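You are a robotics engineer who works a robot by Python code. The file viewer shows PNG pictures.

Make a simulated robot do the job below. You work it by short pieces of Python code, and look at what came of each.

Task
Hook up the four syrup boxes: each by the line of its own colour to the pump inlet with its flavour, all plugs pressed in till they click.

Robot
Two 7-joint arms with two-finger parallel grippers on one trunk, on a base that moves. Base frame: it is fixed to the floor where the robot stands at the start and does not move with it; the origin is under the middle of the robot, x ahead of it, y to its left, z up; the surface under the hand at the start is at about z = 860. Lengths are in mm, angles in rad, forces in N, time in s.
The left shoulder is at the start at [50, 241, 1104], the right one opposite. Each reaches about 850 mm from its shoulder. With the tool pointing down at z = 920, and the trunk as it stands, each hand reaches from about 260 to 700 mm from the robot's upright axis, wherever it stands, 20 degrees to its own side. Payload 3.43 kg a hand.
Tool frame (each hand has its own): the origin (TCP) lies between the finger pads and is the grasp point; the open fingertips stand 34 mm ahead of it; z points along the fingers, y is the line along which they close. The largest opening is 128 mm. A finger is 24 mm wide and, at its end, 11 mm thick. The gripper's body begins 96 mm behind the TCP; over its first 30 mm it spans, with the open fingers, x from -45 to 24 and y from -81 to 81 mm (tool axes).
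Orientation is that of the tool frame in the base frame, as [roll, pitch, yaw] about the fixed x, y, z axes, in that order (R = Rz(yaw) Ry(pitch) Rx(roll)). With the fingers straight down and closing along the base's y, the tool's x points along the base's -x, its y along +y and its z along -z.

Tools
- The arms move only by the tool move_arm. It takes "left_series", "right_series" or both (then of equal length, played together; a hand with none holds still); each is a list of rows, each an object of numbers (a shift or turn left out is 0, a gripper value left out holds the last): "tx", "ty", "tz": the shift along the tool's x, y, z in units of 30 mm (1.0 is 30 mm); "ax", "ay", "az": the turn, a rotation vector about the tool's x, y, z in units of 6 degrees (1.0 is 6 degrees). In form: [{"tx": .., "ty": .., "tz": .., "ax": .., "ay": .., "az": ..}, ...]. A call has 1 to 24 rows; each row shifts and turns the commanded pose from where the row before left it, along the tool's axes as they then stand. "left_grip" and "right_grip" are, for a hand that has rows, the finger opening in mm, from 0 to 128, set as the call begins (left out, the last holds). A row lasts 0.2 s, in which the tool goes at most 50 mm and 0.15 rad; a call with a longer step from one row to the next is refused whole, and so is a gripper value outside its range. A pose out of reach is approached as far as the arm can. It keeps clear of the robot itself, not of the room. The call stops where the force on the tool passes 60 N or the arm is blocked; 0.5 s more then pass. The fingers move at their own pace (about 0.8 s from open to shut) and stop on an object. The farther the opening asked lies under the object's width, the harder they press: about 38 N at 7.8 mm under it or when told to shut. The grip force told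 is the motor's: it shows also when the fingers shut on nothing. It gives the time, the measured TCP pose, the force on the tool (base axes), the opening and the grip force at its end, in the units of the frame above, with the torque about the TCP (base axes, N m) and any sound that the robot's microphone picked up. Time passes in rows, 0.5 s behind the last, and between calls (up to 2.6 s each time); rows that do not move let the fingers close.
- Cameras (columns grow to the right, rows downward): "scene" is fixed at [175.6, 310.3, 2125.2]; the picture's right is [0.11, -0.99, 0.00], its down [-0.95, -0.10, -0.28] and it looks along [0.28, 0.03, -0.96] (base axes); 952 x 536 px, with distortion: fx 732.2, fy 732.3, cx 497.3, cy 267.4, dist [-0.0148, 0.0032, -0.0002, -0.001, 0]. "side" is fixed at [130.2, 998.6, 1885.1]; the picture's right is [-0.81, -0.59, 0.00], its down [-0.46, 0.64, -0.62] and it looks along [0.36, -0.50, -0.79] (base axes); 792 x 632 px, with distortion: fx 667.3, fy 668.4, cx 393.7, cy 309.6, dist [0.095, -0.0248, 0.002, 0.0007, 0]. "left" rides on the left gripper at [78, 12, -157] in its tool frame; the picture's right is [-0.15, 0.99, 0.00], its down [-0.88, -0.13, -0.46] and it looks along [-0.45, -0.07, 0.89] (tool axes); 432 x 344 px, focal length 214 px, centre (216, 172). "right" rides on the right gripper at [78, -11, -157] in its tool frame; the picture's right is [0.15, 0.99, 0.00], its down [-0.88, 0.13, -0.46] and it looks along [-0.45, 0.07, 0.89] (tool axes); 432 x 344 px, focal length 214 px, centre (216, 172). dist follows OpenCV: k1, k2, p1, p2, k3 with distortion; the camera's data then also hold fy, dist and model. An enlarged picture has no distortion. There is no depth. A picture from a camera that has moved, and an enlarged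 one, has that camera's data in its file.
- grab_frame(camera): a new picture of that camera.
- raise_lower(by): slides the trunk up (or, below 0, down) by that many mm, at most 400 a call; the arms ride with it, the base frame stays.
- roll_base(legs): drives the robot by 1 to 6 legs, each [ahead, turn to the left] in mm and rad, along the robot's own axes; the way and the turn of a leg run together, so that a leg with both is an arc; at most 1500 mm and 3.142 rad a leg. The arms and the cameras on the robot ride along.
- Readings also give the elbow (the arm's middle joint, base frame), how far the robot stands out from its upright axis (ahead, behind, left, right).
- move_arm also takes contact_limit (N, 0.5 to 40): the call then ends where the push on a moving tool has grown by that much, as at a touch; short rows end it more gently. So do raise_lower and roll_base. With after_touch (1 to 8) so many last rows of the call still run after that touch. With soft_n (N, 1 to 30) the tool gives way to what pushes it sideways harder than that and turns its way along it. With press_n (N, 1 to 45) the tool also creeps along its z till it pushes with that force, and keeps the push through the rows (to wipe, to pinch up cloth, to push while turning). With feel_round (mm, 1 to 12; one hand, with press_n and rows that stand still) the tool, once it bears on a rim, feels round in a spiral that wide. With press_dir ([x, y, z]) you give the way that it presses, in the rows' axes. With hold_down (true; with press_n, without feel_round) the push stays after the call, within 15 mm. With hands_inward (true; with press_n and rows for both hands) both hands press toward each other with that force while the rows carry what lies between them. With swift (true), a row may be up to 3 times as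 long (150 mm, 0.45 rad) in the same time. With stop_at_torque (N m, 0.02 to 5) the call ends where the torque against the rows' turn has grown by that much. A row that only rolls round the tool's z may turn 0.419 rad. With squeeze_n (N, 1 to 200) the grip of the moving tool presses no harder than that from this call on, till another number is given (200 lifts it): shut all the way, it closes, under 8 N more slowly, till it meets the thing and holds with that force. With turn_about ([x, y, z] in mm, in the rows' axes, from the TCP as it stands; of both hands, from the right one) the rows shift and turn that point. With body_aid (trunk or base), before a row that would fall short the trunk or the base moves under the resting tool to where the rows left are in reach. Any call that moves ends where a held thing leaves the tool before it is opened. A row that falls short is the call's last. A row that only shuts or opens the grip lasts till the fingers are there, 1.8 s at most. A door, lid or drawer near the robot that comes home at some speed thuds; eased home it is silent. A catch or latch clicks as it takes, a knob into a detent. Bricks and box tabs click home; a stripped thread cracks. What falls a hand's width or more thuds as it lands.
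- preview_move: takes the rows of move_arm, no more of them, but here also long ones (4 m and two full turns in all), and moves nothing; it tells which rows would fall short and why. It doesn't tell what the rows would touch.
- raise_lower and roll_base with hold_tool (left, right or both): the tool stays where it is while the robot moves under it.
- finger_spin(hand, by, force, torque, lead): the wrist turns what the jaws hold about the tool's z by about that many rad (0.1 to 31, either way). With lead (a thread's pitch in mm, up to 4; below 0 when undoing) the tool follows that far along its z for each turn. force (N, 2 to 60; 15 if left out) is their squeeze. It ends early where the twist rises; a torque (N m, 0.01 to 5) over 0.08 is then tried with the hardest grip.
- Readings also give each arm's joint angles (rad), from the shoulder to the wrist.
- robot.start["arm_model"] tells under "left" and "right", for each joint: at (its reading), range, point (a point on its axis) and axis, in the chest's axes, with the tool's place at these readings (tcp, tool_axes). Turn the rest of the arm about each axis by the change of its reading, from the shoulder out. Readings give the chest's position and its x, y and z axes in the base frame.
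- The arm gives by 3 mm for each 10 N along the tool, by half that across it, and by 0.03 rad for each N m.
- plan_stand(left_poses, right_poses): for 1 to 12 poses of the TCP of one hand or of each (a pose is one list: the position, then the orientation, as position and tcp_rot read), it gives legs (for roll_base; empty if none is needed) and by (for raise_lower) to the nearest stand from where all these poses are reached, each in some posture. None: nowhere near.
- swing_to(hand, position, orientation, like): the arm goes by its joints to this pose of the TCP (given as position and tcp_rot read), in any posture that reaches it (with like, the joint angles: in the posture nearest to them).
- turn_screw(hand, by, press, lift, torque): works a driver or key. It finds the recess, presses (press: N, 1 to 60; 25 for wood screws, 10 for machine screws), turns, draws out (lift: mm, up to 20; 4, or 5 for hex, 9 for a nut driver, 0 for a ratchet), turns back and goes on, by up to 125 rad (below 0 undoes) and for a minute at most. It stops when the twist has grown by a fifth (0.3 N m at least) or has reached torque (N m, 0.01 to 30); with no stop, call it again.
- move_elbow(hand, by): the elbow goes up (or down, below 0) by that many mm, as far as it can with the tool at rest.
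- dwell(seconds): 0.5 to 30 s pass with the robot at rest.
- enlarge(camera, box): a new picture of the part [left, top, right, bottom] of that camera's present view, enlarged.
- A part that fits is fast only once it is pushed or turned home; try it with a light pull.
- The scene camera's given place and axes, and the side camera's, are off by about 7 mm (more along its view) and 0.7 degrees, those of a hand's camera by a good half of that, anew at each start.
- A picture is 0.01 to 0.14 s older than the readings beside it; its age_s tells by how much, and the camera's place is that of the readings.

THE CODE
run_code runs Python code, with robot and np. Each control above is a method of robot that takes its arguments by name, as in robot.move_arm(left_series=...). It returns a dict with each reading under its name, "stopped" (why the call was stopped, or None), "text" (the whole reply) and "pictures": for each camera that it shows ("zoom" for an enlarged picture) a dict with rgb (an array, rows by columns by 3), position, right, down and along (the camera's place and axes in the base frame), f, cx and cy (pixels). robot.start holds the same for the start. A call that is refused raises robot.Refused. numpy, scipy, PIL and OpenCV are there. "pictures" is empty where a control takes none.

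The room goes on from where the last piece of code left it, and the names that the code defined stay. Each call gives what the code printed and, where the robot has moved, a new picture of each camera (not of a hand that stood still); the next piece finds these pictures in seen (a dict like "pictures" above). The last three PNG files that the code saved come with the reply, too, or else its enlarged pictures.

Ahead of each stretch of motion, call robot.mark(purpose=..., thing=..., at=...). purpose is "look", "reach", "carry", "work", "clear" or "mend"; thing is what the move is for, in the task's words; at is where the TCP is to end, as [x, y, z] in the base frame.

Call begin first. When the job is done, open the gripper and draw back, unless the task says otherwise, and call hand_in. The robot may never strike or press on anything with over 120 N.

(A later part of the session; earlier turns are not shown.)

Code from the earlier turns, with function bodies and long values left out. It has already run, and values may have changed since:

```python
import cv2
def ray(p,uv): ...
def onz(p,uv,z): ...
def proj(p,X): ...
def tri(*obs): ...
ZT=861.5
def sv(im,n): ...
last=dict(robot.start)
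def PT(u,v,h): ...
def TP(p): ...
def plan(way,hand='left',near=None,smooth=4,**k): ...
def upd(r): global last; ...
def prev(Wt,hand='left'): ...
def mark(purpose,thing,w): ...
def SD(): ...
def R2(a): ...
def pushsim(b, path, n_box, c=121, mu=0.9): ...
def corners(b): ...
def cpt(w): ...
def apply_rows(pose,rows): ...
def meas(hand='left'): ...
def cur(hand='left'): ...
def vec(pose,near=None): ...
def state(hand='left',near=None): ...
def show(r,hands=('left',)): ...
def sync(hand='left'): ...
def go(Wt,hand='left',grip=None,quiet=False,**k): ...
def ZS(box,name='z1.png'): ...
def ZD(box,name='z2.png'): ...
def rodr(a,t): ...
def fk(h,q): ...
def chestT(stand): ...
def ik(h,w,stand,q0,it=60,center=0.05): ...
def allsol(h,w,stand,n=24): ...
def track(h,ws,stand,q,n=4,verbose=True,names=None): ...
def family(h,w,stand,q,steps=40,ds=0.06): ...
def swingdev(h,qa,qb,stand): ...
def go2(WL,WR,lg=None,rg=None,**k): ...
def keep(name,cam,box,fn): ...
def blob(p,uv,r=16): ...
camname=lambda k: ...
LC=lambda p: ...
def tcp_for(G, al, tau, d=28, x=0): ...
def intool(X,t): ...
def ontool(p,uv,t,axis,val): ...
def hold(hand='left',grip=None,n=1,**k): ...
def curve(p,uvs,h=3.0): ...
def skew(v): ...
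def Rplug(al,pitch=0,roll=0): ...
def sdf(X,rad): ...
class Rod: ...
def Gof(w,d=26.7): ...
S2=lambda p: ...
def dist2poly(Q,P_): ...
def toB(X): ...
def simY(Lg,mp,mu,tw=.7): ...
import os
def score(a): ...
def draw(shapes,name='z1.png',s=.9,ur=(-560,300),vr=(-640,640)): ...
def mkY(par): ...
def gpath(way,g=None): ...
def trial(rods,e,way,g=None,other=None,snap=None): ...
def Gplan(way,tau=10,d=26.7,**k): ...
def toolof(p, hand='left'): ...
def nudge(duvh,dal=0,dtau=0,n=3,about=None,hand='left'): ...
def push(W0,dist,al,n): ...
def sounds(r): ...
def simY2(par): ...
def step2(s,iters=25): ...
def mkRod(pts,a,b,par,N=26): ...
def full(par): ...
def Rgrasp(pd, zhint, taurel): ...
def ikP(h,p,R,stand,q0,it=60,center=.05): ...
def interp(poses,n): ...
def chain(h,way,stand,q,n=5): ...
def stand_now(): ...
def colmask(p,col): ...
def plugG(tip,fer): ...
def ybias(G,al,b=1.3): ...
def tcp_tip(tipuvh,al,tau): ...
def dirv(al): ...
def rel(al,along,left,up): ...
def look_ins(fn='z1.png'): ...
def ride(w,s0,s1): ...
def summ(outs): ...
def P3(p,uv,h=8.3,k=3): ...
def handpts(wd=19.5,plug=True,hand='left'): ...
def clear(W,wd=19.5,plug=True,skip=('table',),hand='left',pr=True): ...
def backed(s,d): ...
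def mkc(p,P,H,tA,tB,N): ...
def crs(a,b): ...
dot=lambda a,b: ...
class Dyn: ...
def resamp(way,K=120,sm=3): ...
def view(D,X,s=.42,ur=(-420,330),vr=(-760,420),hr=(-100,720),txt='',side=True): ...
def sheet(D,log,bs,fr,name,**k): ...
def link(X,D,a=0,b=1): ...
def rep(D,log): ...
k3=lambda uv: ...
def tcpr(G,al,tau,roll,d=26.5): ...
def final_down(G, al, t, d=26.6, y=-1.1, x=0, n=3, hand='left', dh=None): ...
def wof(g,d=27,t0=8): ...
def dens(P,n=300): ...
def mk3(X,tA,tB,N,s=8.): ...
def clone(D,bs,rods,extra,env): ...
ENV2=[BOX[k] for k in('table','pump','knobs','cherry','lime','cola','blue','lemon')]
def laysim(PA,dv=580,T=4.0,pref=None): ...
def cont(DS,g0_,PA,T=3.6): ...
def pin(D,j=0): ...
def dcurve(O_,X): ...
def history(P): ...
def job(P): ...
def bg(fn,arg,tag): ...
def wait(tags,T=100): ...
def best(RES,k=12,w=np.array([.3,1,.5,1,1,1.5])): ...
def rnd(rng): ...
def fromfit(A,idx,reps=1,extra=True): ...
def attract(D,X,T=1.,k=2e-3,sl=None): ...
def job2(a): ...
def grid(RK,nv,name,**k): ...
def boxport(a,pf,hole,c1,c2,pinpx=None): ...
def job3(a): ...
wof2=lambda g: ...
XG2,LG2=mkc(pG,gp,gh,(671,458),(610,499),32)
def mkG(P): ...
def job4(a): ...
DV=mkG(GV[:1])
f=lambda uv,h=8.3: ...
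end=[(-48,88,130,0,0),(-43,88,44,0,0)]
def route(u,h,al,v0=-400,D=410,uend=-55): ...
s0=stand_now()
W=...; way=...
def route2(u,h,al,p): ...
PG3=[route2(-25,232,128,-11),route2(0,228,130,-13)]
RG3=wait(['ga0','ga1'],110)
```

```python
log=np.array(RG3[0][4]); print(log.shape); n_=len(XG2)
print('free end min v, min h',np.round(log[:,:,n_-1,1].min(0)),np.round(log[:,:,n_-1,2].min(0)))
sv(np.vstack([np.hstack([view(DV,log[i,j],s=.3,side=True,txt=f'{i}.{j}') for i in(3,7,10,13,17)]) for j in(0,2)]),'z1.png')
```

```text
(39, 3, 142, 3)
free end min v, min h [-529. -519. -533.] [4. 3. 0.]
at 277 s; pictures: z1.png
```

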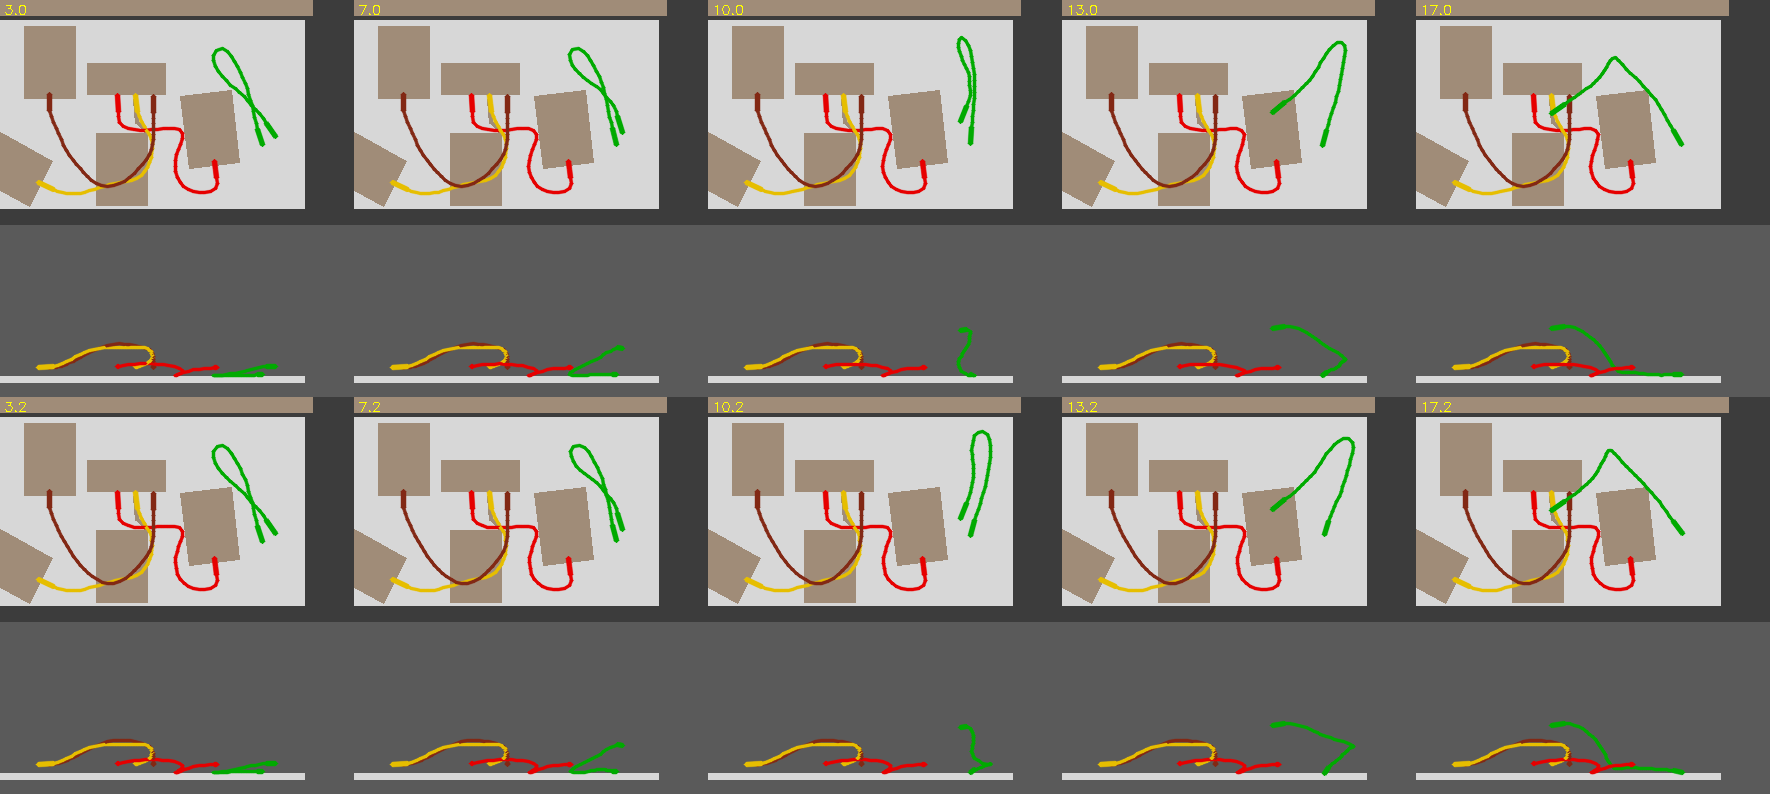

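```python
way=[wof((-100,-481,70,214,0),26.5,8),wof((-62,-450,212,177,0),26.5,3),wof((-25,-405,232,128,0),26.5,-6)]
W=plan(way,near=215,step=28,astep=6); t_=prev(W); print(len(W),t_)
if t_.startswith('every'):
    mark('carry','green plug to the LIME inlet',tcp_tip((-17,88,44),0,5))
    r=go(W); print(sounds(r))
```

```text
19 every row is in reach
left meas [ -26.9 -403.6  259.1  128.    -6.3   -0. ] aim [ -26.7 -402.8  258.4  128.    -6.    -0. ] F [-0.3 -1.1 -0.7] T [0.05, 0.04, 0.02] w 17.6 gf 38.3 q [1.98, 1.64, -1.46, 1.61, -1.65, 1.99, 0.58]
t 281.4 stopped None {} base [-35.6, 140.3, -1.347] chest [-32.2, 137.8, 1206.5]
[]
at 281 s; pictures: scene, left, side
```

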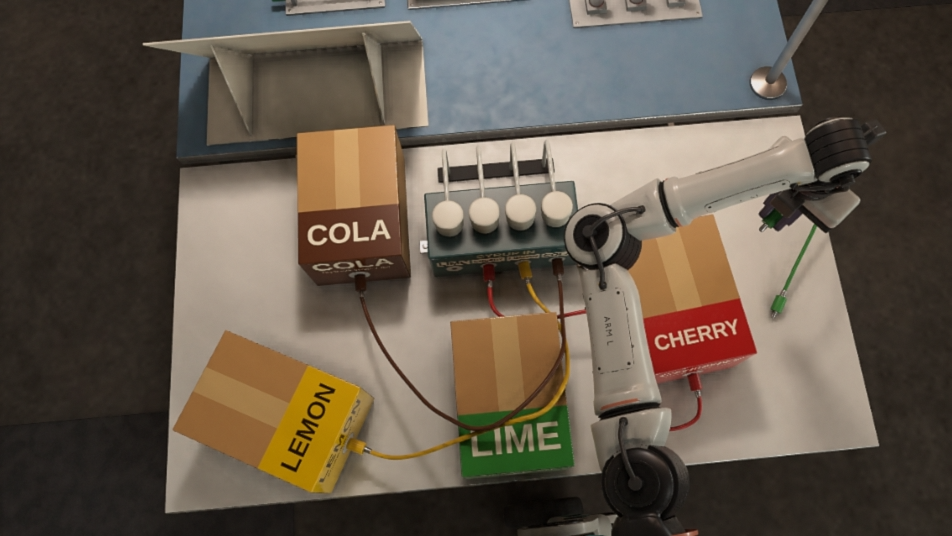

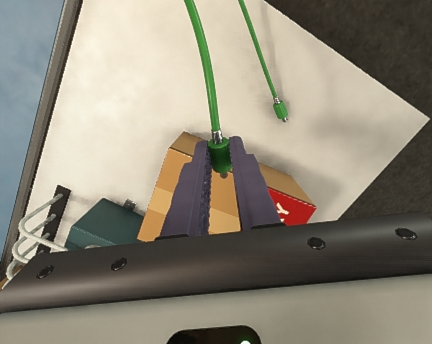

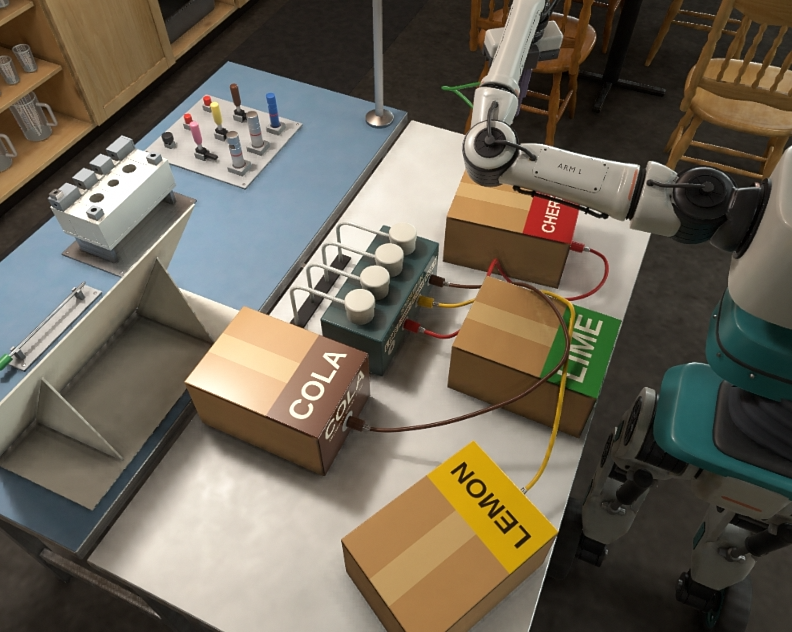

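```python
zd=ZD([420,40,560,150],'z2.png'); zs=ZS([720,130,880,330],'z1.png'); pf=keep('gl','left',[0,0,432,344],'z3.png')
def over(p,Xs,name,cols=((255,0,255),(0,255,255),(255,255,0))):
    im=np.ascontiguousarray(p['rgb']).copy()
    for X,c in zip(Xs,cols):
        q=proj(p,np.array([PT(*x) for x in X])); cv2.polylines(im,[np.round(q*8).astype('int32')],False,c,1,cv2.LINE_AA,3)
    sv(im,name)
i_=int(np.argmin(np.abs(log[:20,0,0,1]+385))); print(i_,log[i_,0,0],log[i_-1,0,0])
over(zd,[log[i_,j,:n_] for j in range(3)],'z2.png'); over(zs,[log[i_,j,:n_] for j in range(3)],'z1.png')
```

```text
11 [ -52.6 -391.8  223.6] [ -74.8 -422.6  215.4]
at 281 s; pictures: z3.png, z2.png, z1.png
```

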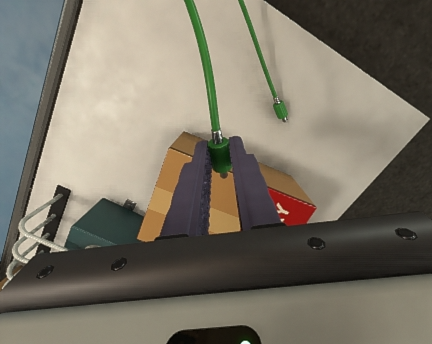

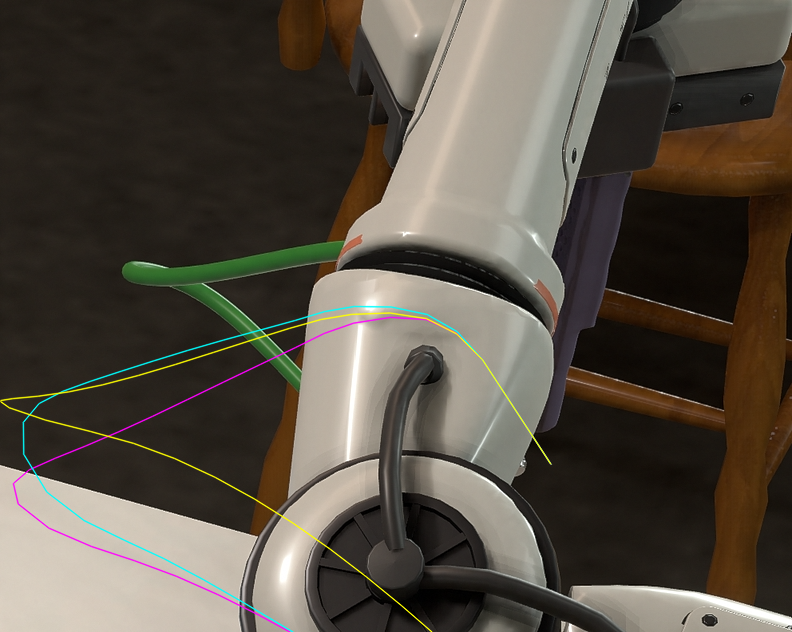

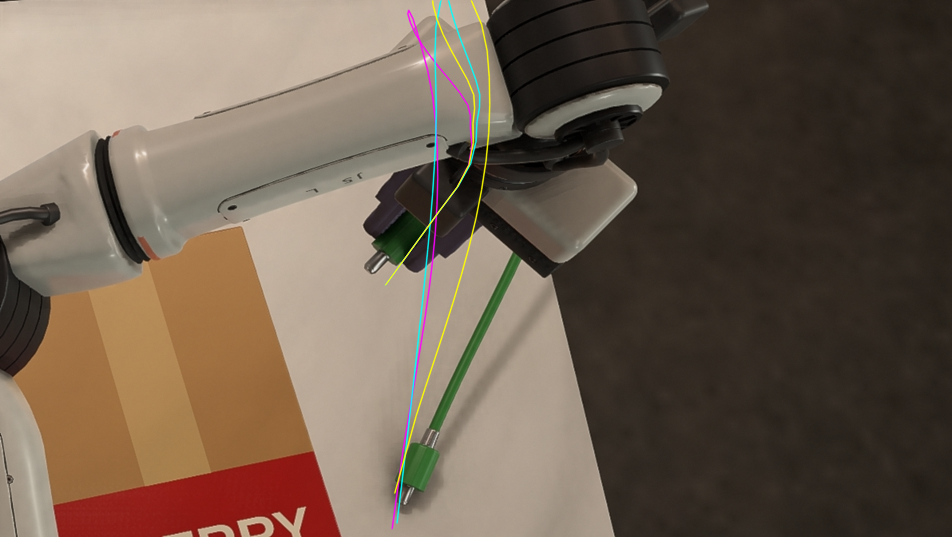

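```python
Wdone=W.copy()
def gpath(Wt,d=26.5,t0=9):
    return [np.r_[Gof(w,d),w[4]-t0,0] for w in Wt]
GP1=gpath(Wdone); print(np.round(GP1[::3]))
OB1=[(zs,[(405,502),(433,430),(460,370),(490,308),(517,255)]),(zd,[(343,248),(250,265),(170,278),(127,270),(205,293),(255,337),(300,385)]),(LC(pf),[(208,75),(200,35),(189,0),(276,98),(258,48),(240,0),(285,121)])]
def fiterr(X,OB):
    Xf=np.vstack([X[:-1]+(X[1:]-X[:-1])*t for t in np.linspace(0,1,9)]); Pw=np.array([PT(*x) for x in Xf]); es=[]
    for p_,uvs in OB:
        for uv in uvs:
            o,d=ray(p_,uv); q=Pw-o; es.append(np.linalg.norm(q-np.outer(q@d,d),axis=1).min())
    return np.sqrt(np.mean(np.square(es)))
def mkG1(P):
    D=Dyn([XG2],P,ENV2); D.dt=2.2e-4; D.k0[:,:16,0]+=np.radians([p['phi'] for p in P])[:,None]/16; D.cols=[(0,170,0)]; pin(D); return D
def job5(P):
    D=mkG1(P); g0_=D.pose(0); g0_[:,3]%=360; D.run(3.,{0:[resamp([tuple(g0_[b])]+[tuple(x) for x in GP1[2:]],sm=0) for b in range(D.B)]}); D.run(1.5); return D.x,D.R,D.k0,D.pose(D.pB[0])
rng=np.random.default_rng(1)
PV=[dict(Lg=float(rng.uniform(185,290)),tw=float(rng.uniform(.6,1.4)),cr=float(rng.choice([0,.01,.03])),mu=float(rng.uniform(.8,1.3)),mup=float(rng.uniform(.3,.7)),mp=300,muh=.9,phi=float(rng.uniform(-70,70))) for i in range(40)]
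for t_ in('ga0','ga1'):
    if os.path.exists(t_+'.pk'): os.remove(t_+'.pk')
bg(job5,PV[:20],'ga0'); bg(job5,PV[20:],'ga1'); R5=wait(['ga0','ga1'],110)
```

```text
[[-105. -480.   16.  215.   -0.    0.]
 [ -95. -476.   87.  208.   -2.    0.]
 [ -77. -461.  158.  191.   -4.    0.]
 [ -60. -446.  201.  173.   -7.    0.]
 [ -46. -430.  219.  156.  -10.    0.]
 [ -33. -414.  228.  138.  -13.    0.]
 [ -25. -405.  232.  128.  -15.    0.]]
done
at 281 s; pictures: none, as the robot has not moved
```

```python
X5=np.concatenate([r_[0] for r_ in R5]); E5=np.array([fiterr(x,OB1) for x in X5]); o_=np.argsort(E5)
for i in o_[:10]: print(round(E5[i],1),{k:round(v,2) for k,v in PV[i].items()},np.round(X5[i][len(XG2)//2]),np.round(X5[i][-1]))
zd=ZD([420,40,560,150],'z2.png'); zs=ZS([720,130,880,330],'z1.png')
over(zd,[X5[i] for i in o_[:3]],'z2.png'); over(zs,[X5[i] for i in o_[:3]],'z1.png'); over(LC(pf),[X5[i] for i in o_[:3]],'z3.png')
```

```text
7.2 {'Lg': 212.56, 'tw': 0.94, 'cr': 0.03, 'mu': 0.85, 'mup': 0.55, 'mp': 300, 'muh': 0.9, 'phi': -16.74} [ 179. -609.   90.] [-128. -451.    2.]
7.6 {'Lg': 207.6, 'tw': 1.11, 'cr': 0.03, 'mu': 1.28, 'mup': 0.36, 'mp': 300, 'muh': 0.9, 'phi': -2.49} [ 182. -602.   84.] [-134. -455.    3.]
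8.6 {'Lg': 206.34, 'tw': 0.83, 'cr': 0.01, 'mu': 0.96, 'mup': 0.43, 'mp': 300, 'muh': 0.9, 'phi': 10.74} [ 178. -603.   81.] [-143. -454.    4.]
9.0 {'Lg': 211.38, 'tw': 0.66, 'cr': 0.03, 'mu': 1.07, 'mup': 0.61, 'mp': 300, 'muh': 0.9, 'phi': 4.09} [ 179. -603.   82.] [-141. -452.    4.]
9.7 {'Lg': 198.93, 'tw': 1.0, 'cr': 0.0, 'mu': 0.95, 'mup': 0.61, 'mp': 300, 'muh': 0.9, 'phi': 3.59} [ 177. -598.   74.] [-146. -453.    4.]
9.9 {'Lg': 224.51, 'tw': 0.94, 'cr': 0.0, 'mu': 1.13, 'mup': 0.48, 'mp': 300, 'muh': 0.9, 'phi': 12.11} [ 183. -626.  118.] [-115. -459.    2.]
10.9 {'Lg': 217.44, 'tw': 0.92, 'cr': 0.03, 'mu': 0.9, 'mup': 0.7, 'mp': 300, 'muh': 0.9, 'phi': 36.16} [ 180. -607.   89.] [-139. -453.    4.]
11.2 {'Lg': 201.87, 'tw': 1.38, 'cr': 0.03, 'mu': 1.06, 'mup': 0.35, 'mp': 300, 'muh': 0.9, 'phi': 17.29} [ 179. -594.   72.] [-145. -452.    5.]
11.4 {'Lg': 222.78, 'tw': 1.11, 'cr': 0.03, 'mu': 0.99, 'mup': 0.45, 'mp': 300, 'muh': 0.9, 'phi': 0.53} [ 187. -621.  116.] [-109. -456.    1.]
12.0 {'Lg': 198.4, 'tw': 0.78, 'cr': 0.0, 'mu': 0.99, 'mup': 0.62, 'mp': 300, 'muh': 0.9, 'phi': 14.72} [ 179. -596.   74.] [-147. -452.    5.]
at 281 s; pictures: z2.png, z1.png, z3.png
```

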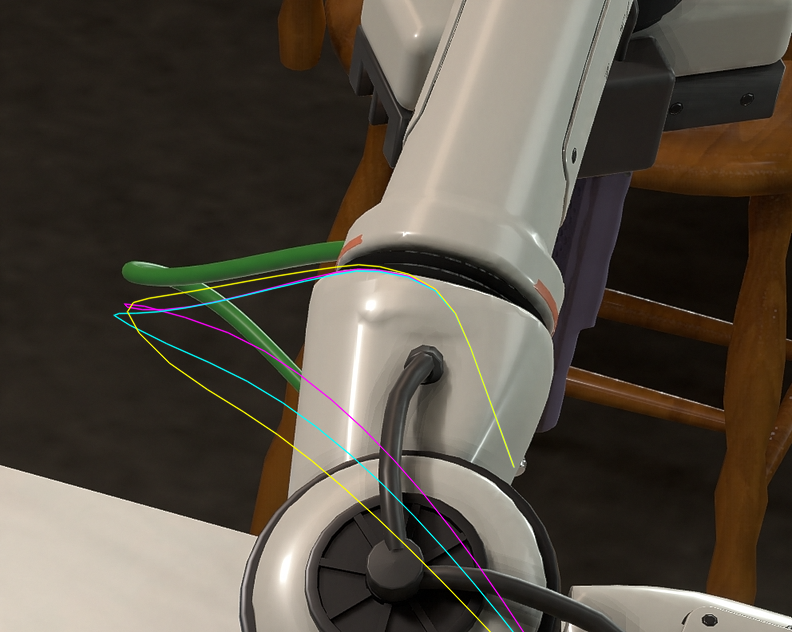

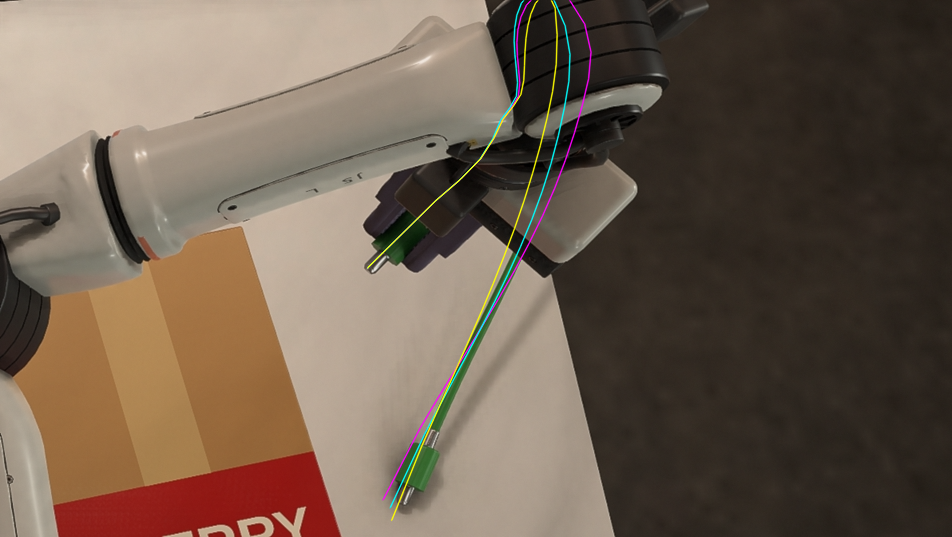

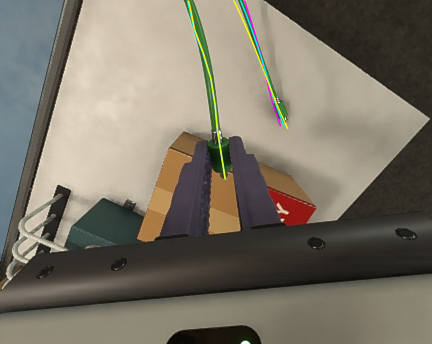

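```python
R5R=np.concatenate([r_[1] for r_ in R5]); K5=np.concatenate([r_[2] for r_ in R5]); BI=[o_[0],o_[1],o_[5],o_[8]]
def mkG2(idx,Xs,Rs,Ks,PVs):
    D=mkG([PVs[i] for i in idx]); n=len(XG2)
    for b,i in enumerate(idx): D.x[b,:n]=Xs[i][:n]; D.R[b,:n-1]=Rs[i][:n-1]; D.k0[b,:n-2]=Ks[i][:n-2]
    pin(D); return D
def job6(a):
    Dv,P2s=a; D=mkG2(BI*len(P2s),X5,R5R,K5,PV); g0_=D.pose(0); g0_[:,3]%=360; log=[]
    e_=tuple(np.array(GP1[-1])+[-Dv*.02,Dv,0,0,0,0])
    D.run(3.5,{0:[resamp([tuple(GP1[-1]),e_],sm=0) for b in range(D.B)]},log,every=.25); D.run(.5,log=log); xm=D.x.copy()
    D.run(3.,{0:[resamp([e_]+P2s[b//len(BI)]) for b in range(D.B)]},log,every=.25); D.run(.6,log=log)
    return D.x,D.R,D.k0,D.pose(D.pB[0]),log,xm
PA_=[(-52,80,215,55,-8),(-48,88,130,0,0),(-43,88,44,0,0)]
for t_ in('ga0','ga1'):
    if os.path.exists(t_+'.pk'): os.remove(t_+'.pk')
bg(job6,(410,[PA_]),'ga0'); bg(job6,(410,[[(-60,140,230,85,-10),(-50,110,190,20,-3),(-48,88,130,0,0),(-43,88,44,0,0)]]),'ga1'); R6=wait(['ga0','ga1'],115)
if R6: grid(R6,4,'z1.png')
```

```text
running
at 281 s; pictures: none, as the robot has not moved
```

```python
R6=wait(['ga0','ga1'],115)
if R6:
    grid(R6,4,'z1.png'); lg=np.array(R6[0][4]); print(lg.shape)
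    sv(np.vstack([np.hstack([view(DV,lg[i,j],s=.3,side=True,txt=f'{i}.{j}') for i in(4,7,10,18,24)]) for j in(0,2)]),'z2.png')
```

```text
done
0 [[32, -478, 8, -87, 0], [32, -474, 8, -87, 1], [36, -444, 8, -83, 0], [28, -473, 8, -89, 0]]
1 [[32, -442, 9, -86, -6], [32, -438, 8, -86, -2], [36, -428, 9, -83, -3], [34, -439, 9, -85, -4]]
(45, 4, 142, 3)
at 281 s; pictures: z1.png, z2.png
```

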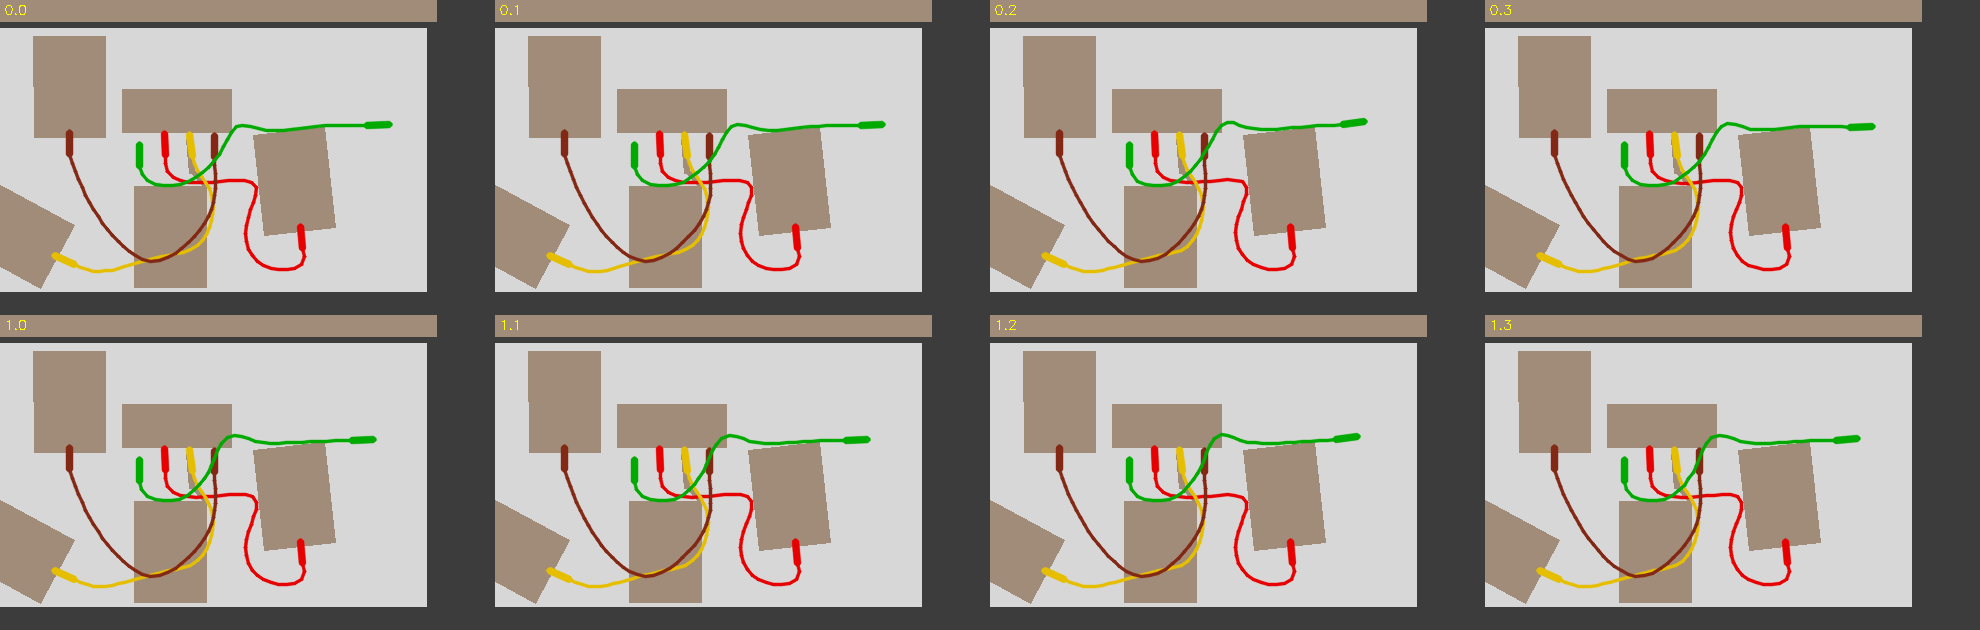

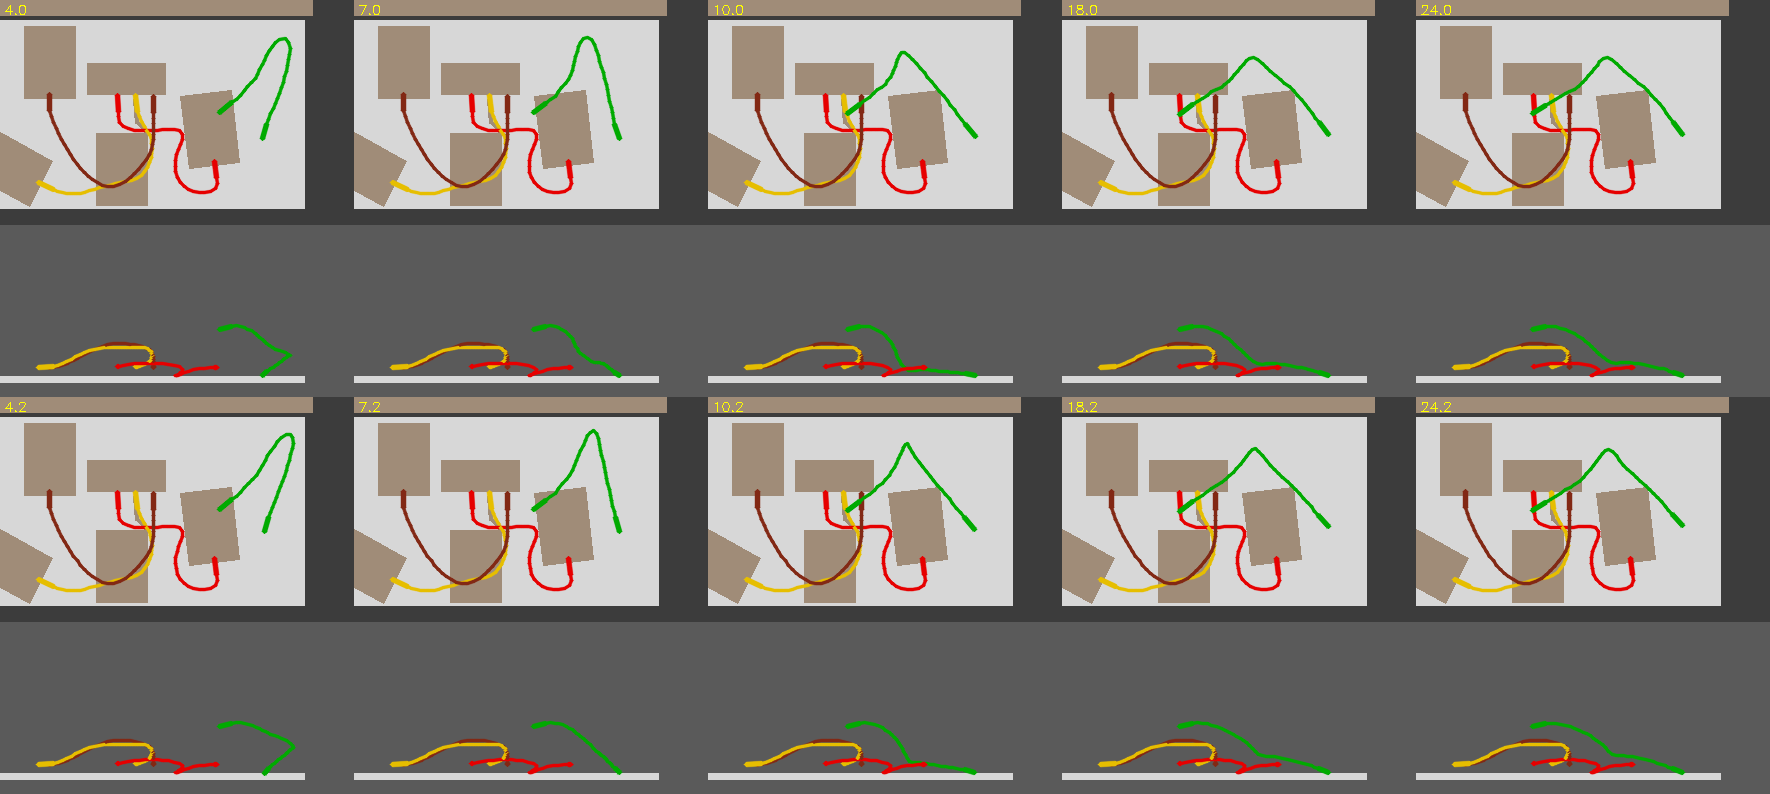

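```python
r=upd(robot.roll_base(legs=[[-410,0]],contact_limit=10)); sync('left'); sync('right'); show(r); print(stand_now(),sounds(r))
```

```text
left meas [-38.    6.  258.9 128.   -6.2  -0. ] aim [-38.    6.  258.9 128.   -6.2  -0. ] F [-0.4 -0.  -0.3] T [0.01, 0.04, 0.0] w 17.6 gf 37.7 q [1.97, 1.64, -1.46, 1.61, -1.65, 1.99, 0.58]
t 290.0 stopped None {} base [-128.0, 539.0, -1.341] chest [-125.8, 537.3, 1206.0]
(-641, 319, np.float64(-88.5), 1206) []
at 290 s; pictures: scene, right, left, side
```

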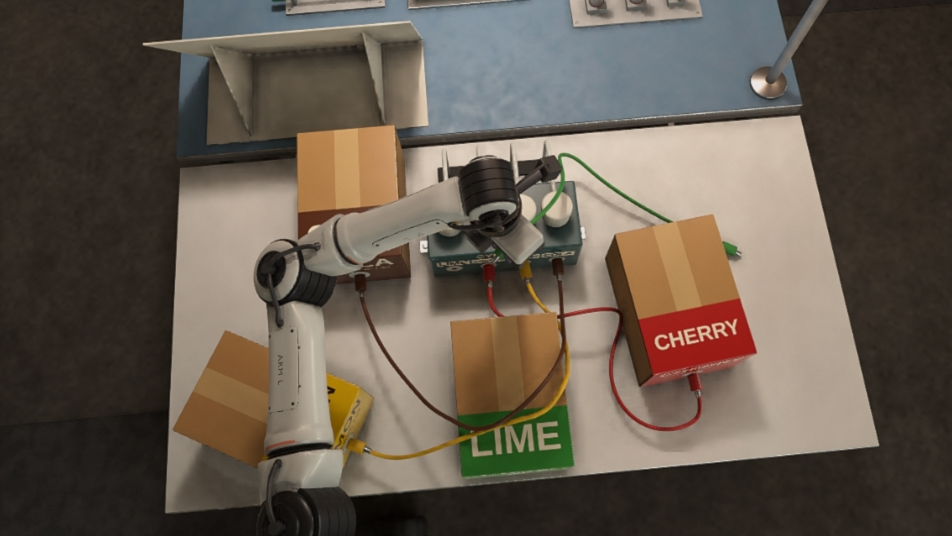

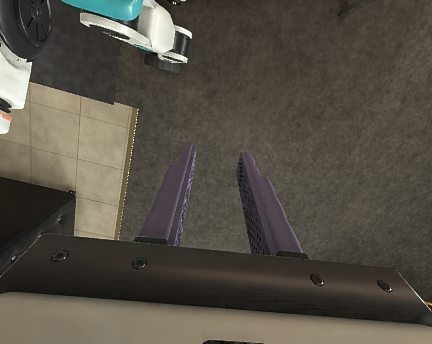

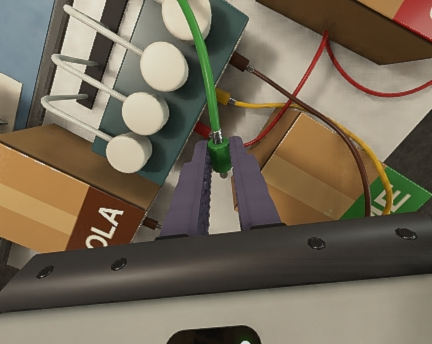

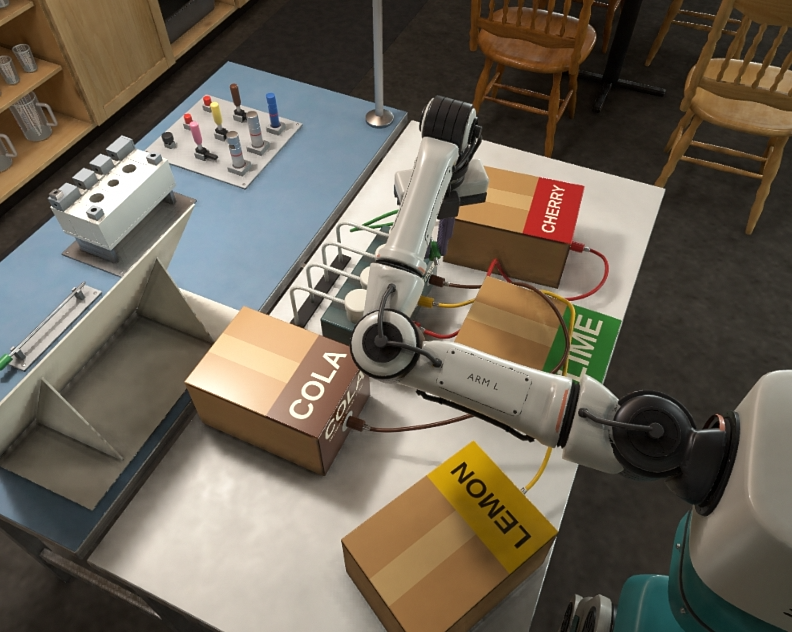

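```python
zs=ZS([510,130,760,275],'z1.png'); zd=ZD([310,170,460,290],'z2.png'); pf=keep('gl2','left',[0,0,432,344],'z3.png')
```

```text
at 290 s; pictures: z1.png, z2.png, z3.png
```

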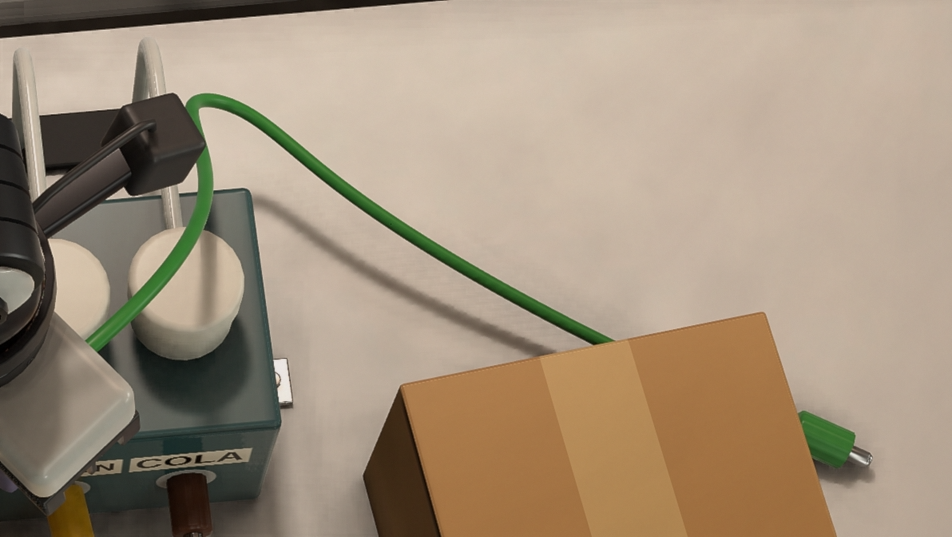

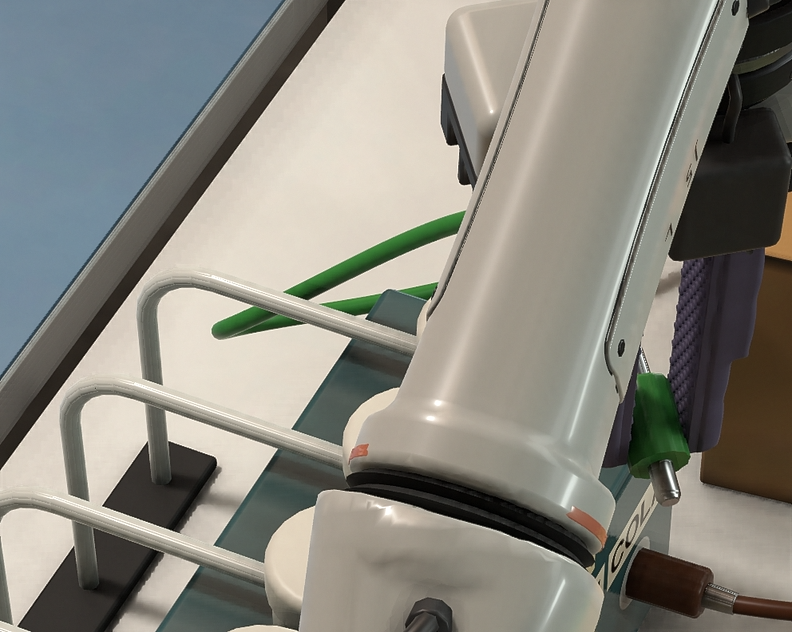

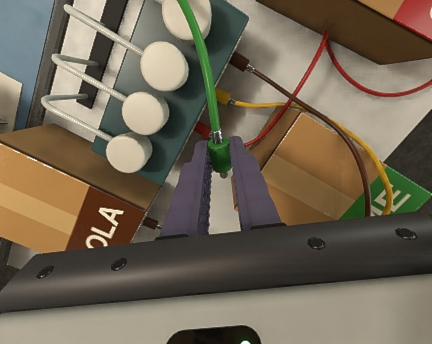

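```python
X,e=tri((zs,(205,99)),(zd,(217,331))); print('apex',TP(X),e)
X,e=tri((zs,(148,48)),(zd,(160,290))); print('pipe bend',TP(X),e)
print('Gb tip',TP(onz(zs,(868,461),ZT+7)),'rear',TP(onz(zs,(800,427),ZT+8.3)))
g2=keep('gag2','left',[160,110,280,205],'z3.png'); tg2=toolof(g2)
sv(cv2.resize(g2['rgb'],None,fx=3,fy=3,interpolation=cv2.INTER_CUBIC),'z3.png')
zd2=ZD([415,225,460,275],'z2.png')
X,e=tri((LC(g2),k3((693,736))),(zd,(669,499))); print('tip in tool',intool(X,tg2),e)
```

```text
apex [ 183.8 -121.    65.8] [0.5, 0.5]
pipe bend [190.  -91.2 111.8] [0.0, 0.0]
Gb tip [ -12.2 -428.2    7. ] rear [   7.8 -398.     8.3]
tip in tool [-26.7   0.4  30.2] [1.1, 1.1]
at 290 s; pictures: z3.png, z2.png
```

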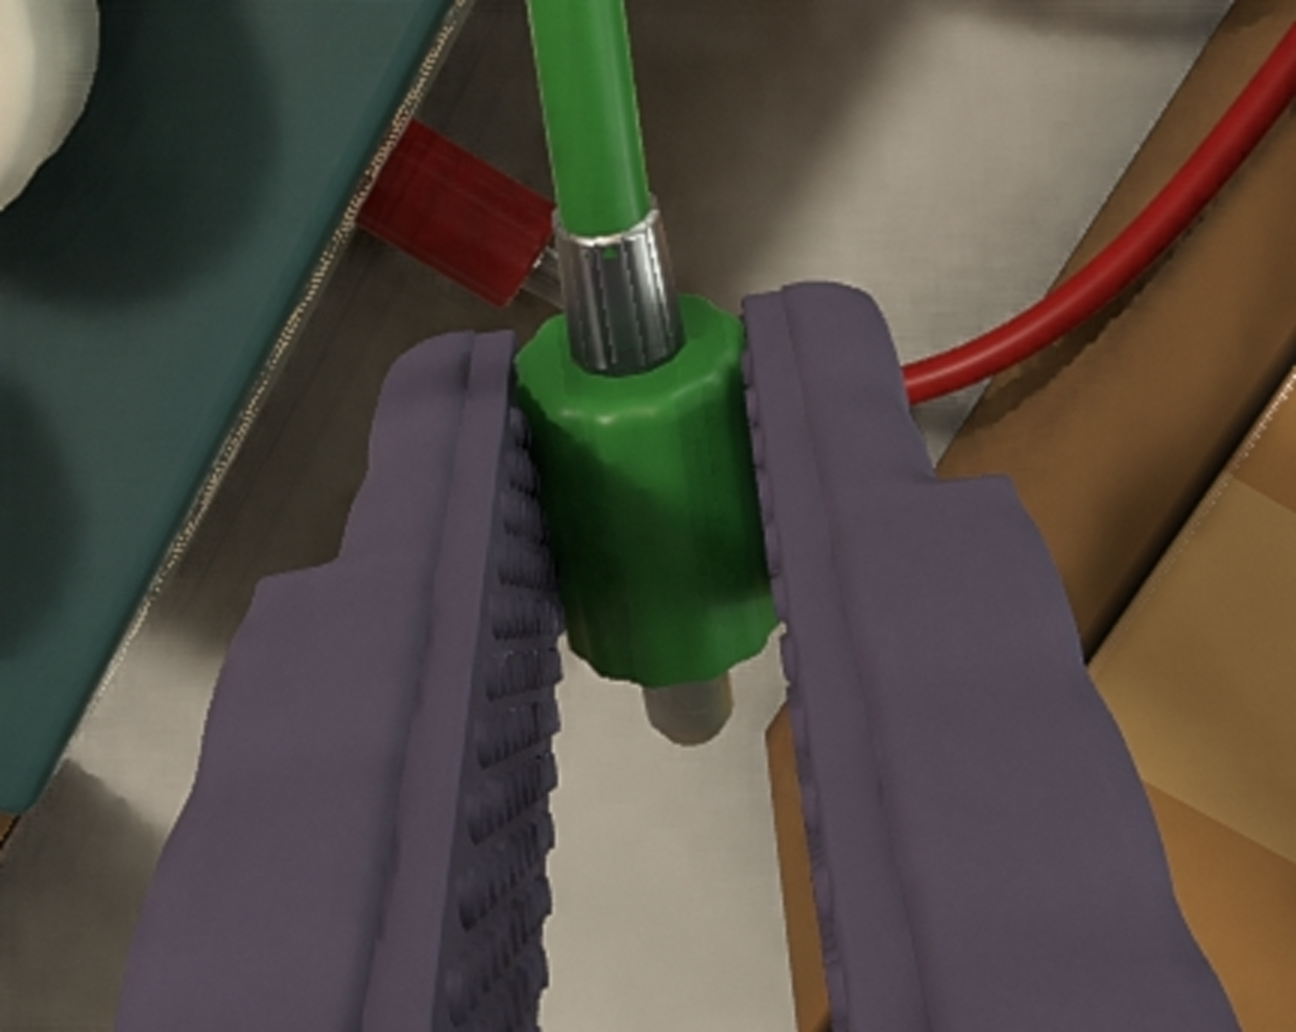

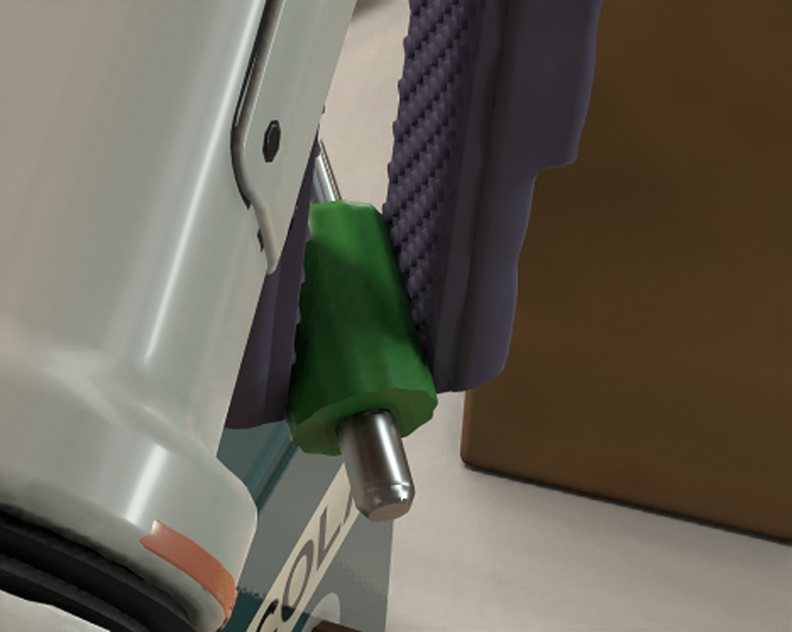

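```python
ENV3=[(-51,0,0,313,596,-60,-1.5),(66,-1.5,0,52,129,-1.5,108),(59,20,0,23,92,100,149),(59,-91,22.5,20,20,100,149),(59,-91,67.5,20,20,100,149),(137,-91,0,57,4,114,124),(192,-91,0,4,4,-1.5,120),(-102,-281,6.6,120,85,-1.5,128),(-235,14,0,120,85,-1.5,128)]
OB2=[(zs,[(95,345),(160,282),(203,205),(196,112),(205,99),(260,122),(350,193),(470,270),(600,338),(800,427),(868,461)]),(zd,[(463,222),(370,258),(290,295),(217,331),(330,308),(430,291)]),(LC(pf),[(213,100),(203,50),(183,0)])]
def mkG1(P,env=None):
    D=Dyn([XG2],P,env or ENV3); D.dt=2.2e-4; D.k0[:,:16,0]+=np.radians([p['phi'] for p in P])[:,None]/16; D.cols=[(0,170,0)]; pin(D); return D
GE=np.r_[Gof(state(near=128),26.5),-15,0]; print(GE)
def job7(P):
    D=mkG1(P); g0_=D.pose(0); g0_[:,3]%=360; D.run(3.,{0:[resamp([tuple(g0_[b])]+[tuple(x) for x in GP1[2:]],sm=0) for b in range(D.B)]}); D.run(.8); x1=D.x.copy()
    D.run(4.5,{0:[resamp([tuple(GP1[-1]),tuple(GE)],sm=0) for b in range(D.B)]}); D.run(.6); return D.x,D.R,D.k0,D.pose(D.pB[0]),x1
rng=np.random.default_rng(2)
PV=[dict(Lg=float(rng.uniform(205,235)),tw=float(rng.uniform(.6,1.3)),cr=float(rng.choice([0,0,.01,.03])),mu=float(rng.uniform(.3,1.2)),mup=float(rng.uniform(.15,.5)),mp=float(rng.uniform(200,400)),muh=.9,phi=float(rng.uniform(-45,25))) for i in range(36)]
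for t_ in('ga0','ga1'):
    if os.path.exists(t_+'.pk'): os.remove(t_+'.pk')
bg(job7,PV[:18],'ga0'); bg(job7,PV[18:],'ga1'); R7=wait(['ga0','ga1'],112)
```

```text
[-36.2   3.8 232.6 128.  -15.    0. ]
running
at 290 s; pictures: none, as the robot has not moved
```

```python
R7=wait(['ga0','ga1'],112)
if R7:
    X7=np.concatenate([r_[0] for r_ in R7]); X71=np.concatenate([r_[4] for r_ in R7]); E1=np.array([fiterr(x,OB1) for x in X71]); E2=np.array([fiterr(x,OB2) for x in X7]); o_=np.argsort(E2+E1*.5)
    for i in o_[:12]: print(round(E1[i],1),round(E2[i],1),{k:round(v,2) for k,v in PV[i].items()},np.round(X7[i][len(XG2)//2]),np.round(X7[i][-1]))
```

```text
done
10.8 15.2 {'Lg': 213.9, 'tw': 0.61, 'cr': 0.0, 'mu': 1.04, 'mup': 0.19, 'mp': 211.49, 'muh': 0.9, 'phi': 23.73} [ 163. -110.   45.] [   3. -428.    5.]
10.1 16.5 {'Lg': 225.13, 'tw': 0.74, 'cr': 0.0, 'mu': 0.72, 'mup': 0.44, 'mp': 223.53, 'muh': 0.9, 'phi': 22.74} [ 161. -152.   61.] [ -16. -461.    4.]
7.2 19.3 {'Lg': 210.78, 'tw': 0.98, 'cr': 0.03, 'mu': 0.56, 'mup': 0.19, 'mp': 200.64, 'muh': 0.9, 'phi': 18.48} [ 151. -162.   46.] [ -36. -474.    5.]
7.4 19.7 {'Lg': 219.05, 'tw': 0.85, 'cr': 0.01, 'mu': 0.47, 'mup': 0.32, 'mp': 236.33, 'muh': 0.9, 'phi': 10.93} [ 156. -167.   58.] [ -36. -473.    4.]
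16.0 20.2 {'Lg': 220.68, 'tw': 0.75, 'cr': 0.01, 'mu': 0.39, 'mup': 0.16, 'mp': 340.39, 'muh': 0.9, 'phi': -13.05} [ 142. -135.   34.] [ -13. -464.    5.]
12.2 24.4 {'Lg': 229.99, 'tw': 0.67, 'cr': 0.0, 'mu': 0.74, 'mup': 0.37, 'mp': 300.8, 'muh': 0.9, 'phi': 20.61} [ 164. -181.   80.] [ -37. -472.    3.]
27.0 18.7 {'Lg': 222.93, 'tw': 1.29, 'cr': 0.03, 'mu': 1.19, 'mup': 0.24, 'mp': 319.78, 'muh': 0.9, 'phi': -14.49} [ 156. -165.   49.] [ -53. -463.    3.]
13.1 26.8 {'Lg': 211.94, 'tw': 0.65, 'cr': 0.03, 'mu': 0.45, 'mup': 0.28, 'mp': 217.6, 'muh': 0.9, 'phi': -34.45} [ 135. -152.   29.] [ -35. -477.    5.]
20.1 23.7 {'Lg': 227.36, 'tw': 0.63, 'cr': 0.01, 'mu': 0.56, 'mup': 0.32, 'mp': 378.31, 'muh': 0.9, 'phi': -27.96} [ 145. -172.   52.] [ -54. -476.    3.]
10.3 29.5 {'Lg': 205.35, 'tw': 1.22, 'cr': 0.03, 'mu': 1.16, 'mup': 0.21, 'mp': 230.72, 'muh': 0.9, 'phi': -14.71} [ 132. -151.   27.] [ -33. -479.    5.]
33.5 18.9 {'Lg': 231.93, 'tw': 1.18, 'cr': 0.0, 'mu': 1.18, 'mup': 0.36, 'mp': 353.18, 'muh': 0.9, 'phi': -16.5} [ 154. -166.   54.] [ -51. -465.    3.]
21.5 25.3 {'Lg': 223.44, 'tw': 0.8, 'cr': 0.0, 'mu': 0.61, 'mup': 0.38, 'mp': 346.64, 'muh': 0.9, 'phi': -26.43} [ 137. -166.   44.] [ -47. -481.    4.]
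at 290 s; pictures: none, as the robot has not moved
```

```python
PVa,R7a=PV,R7
rng=np.random.default_rng(3)
PV=[dict(Lg=float(rng.uniform(210,240)),tw=float(rng.uniform(.4,.9)),cr=0.,mu=float(rng.uniform(.4,1.2)),mup=float(rng.uniform(.15,.45)),mp=float(rng.uniform(140,260)),muh=.9,phi=float(rng.uniform(10,75))) for i in range(36)]
for t_ in('ga0','ga1'):
    if os.path.exists(t_+'.pk'): os.remove(t_+'.pk')
bg(job7,PV[:18],'ga0'); bg(job7,PV[18:],'ga1'); R7=wait(['ga0','ga1'],112)
```

```text
running
at 290 s; pictures: none, as the robot has not moved
```

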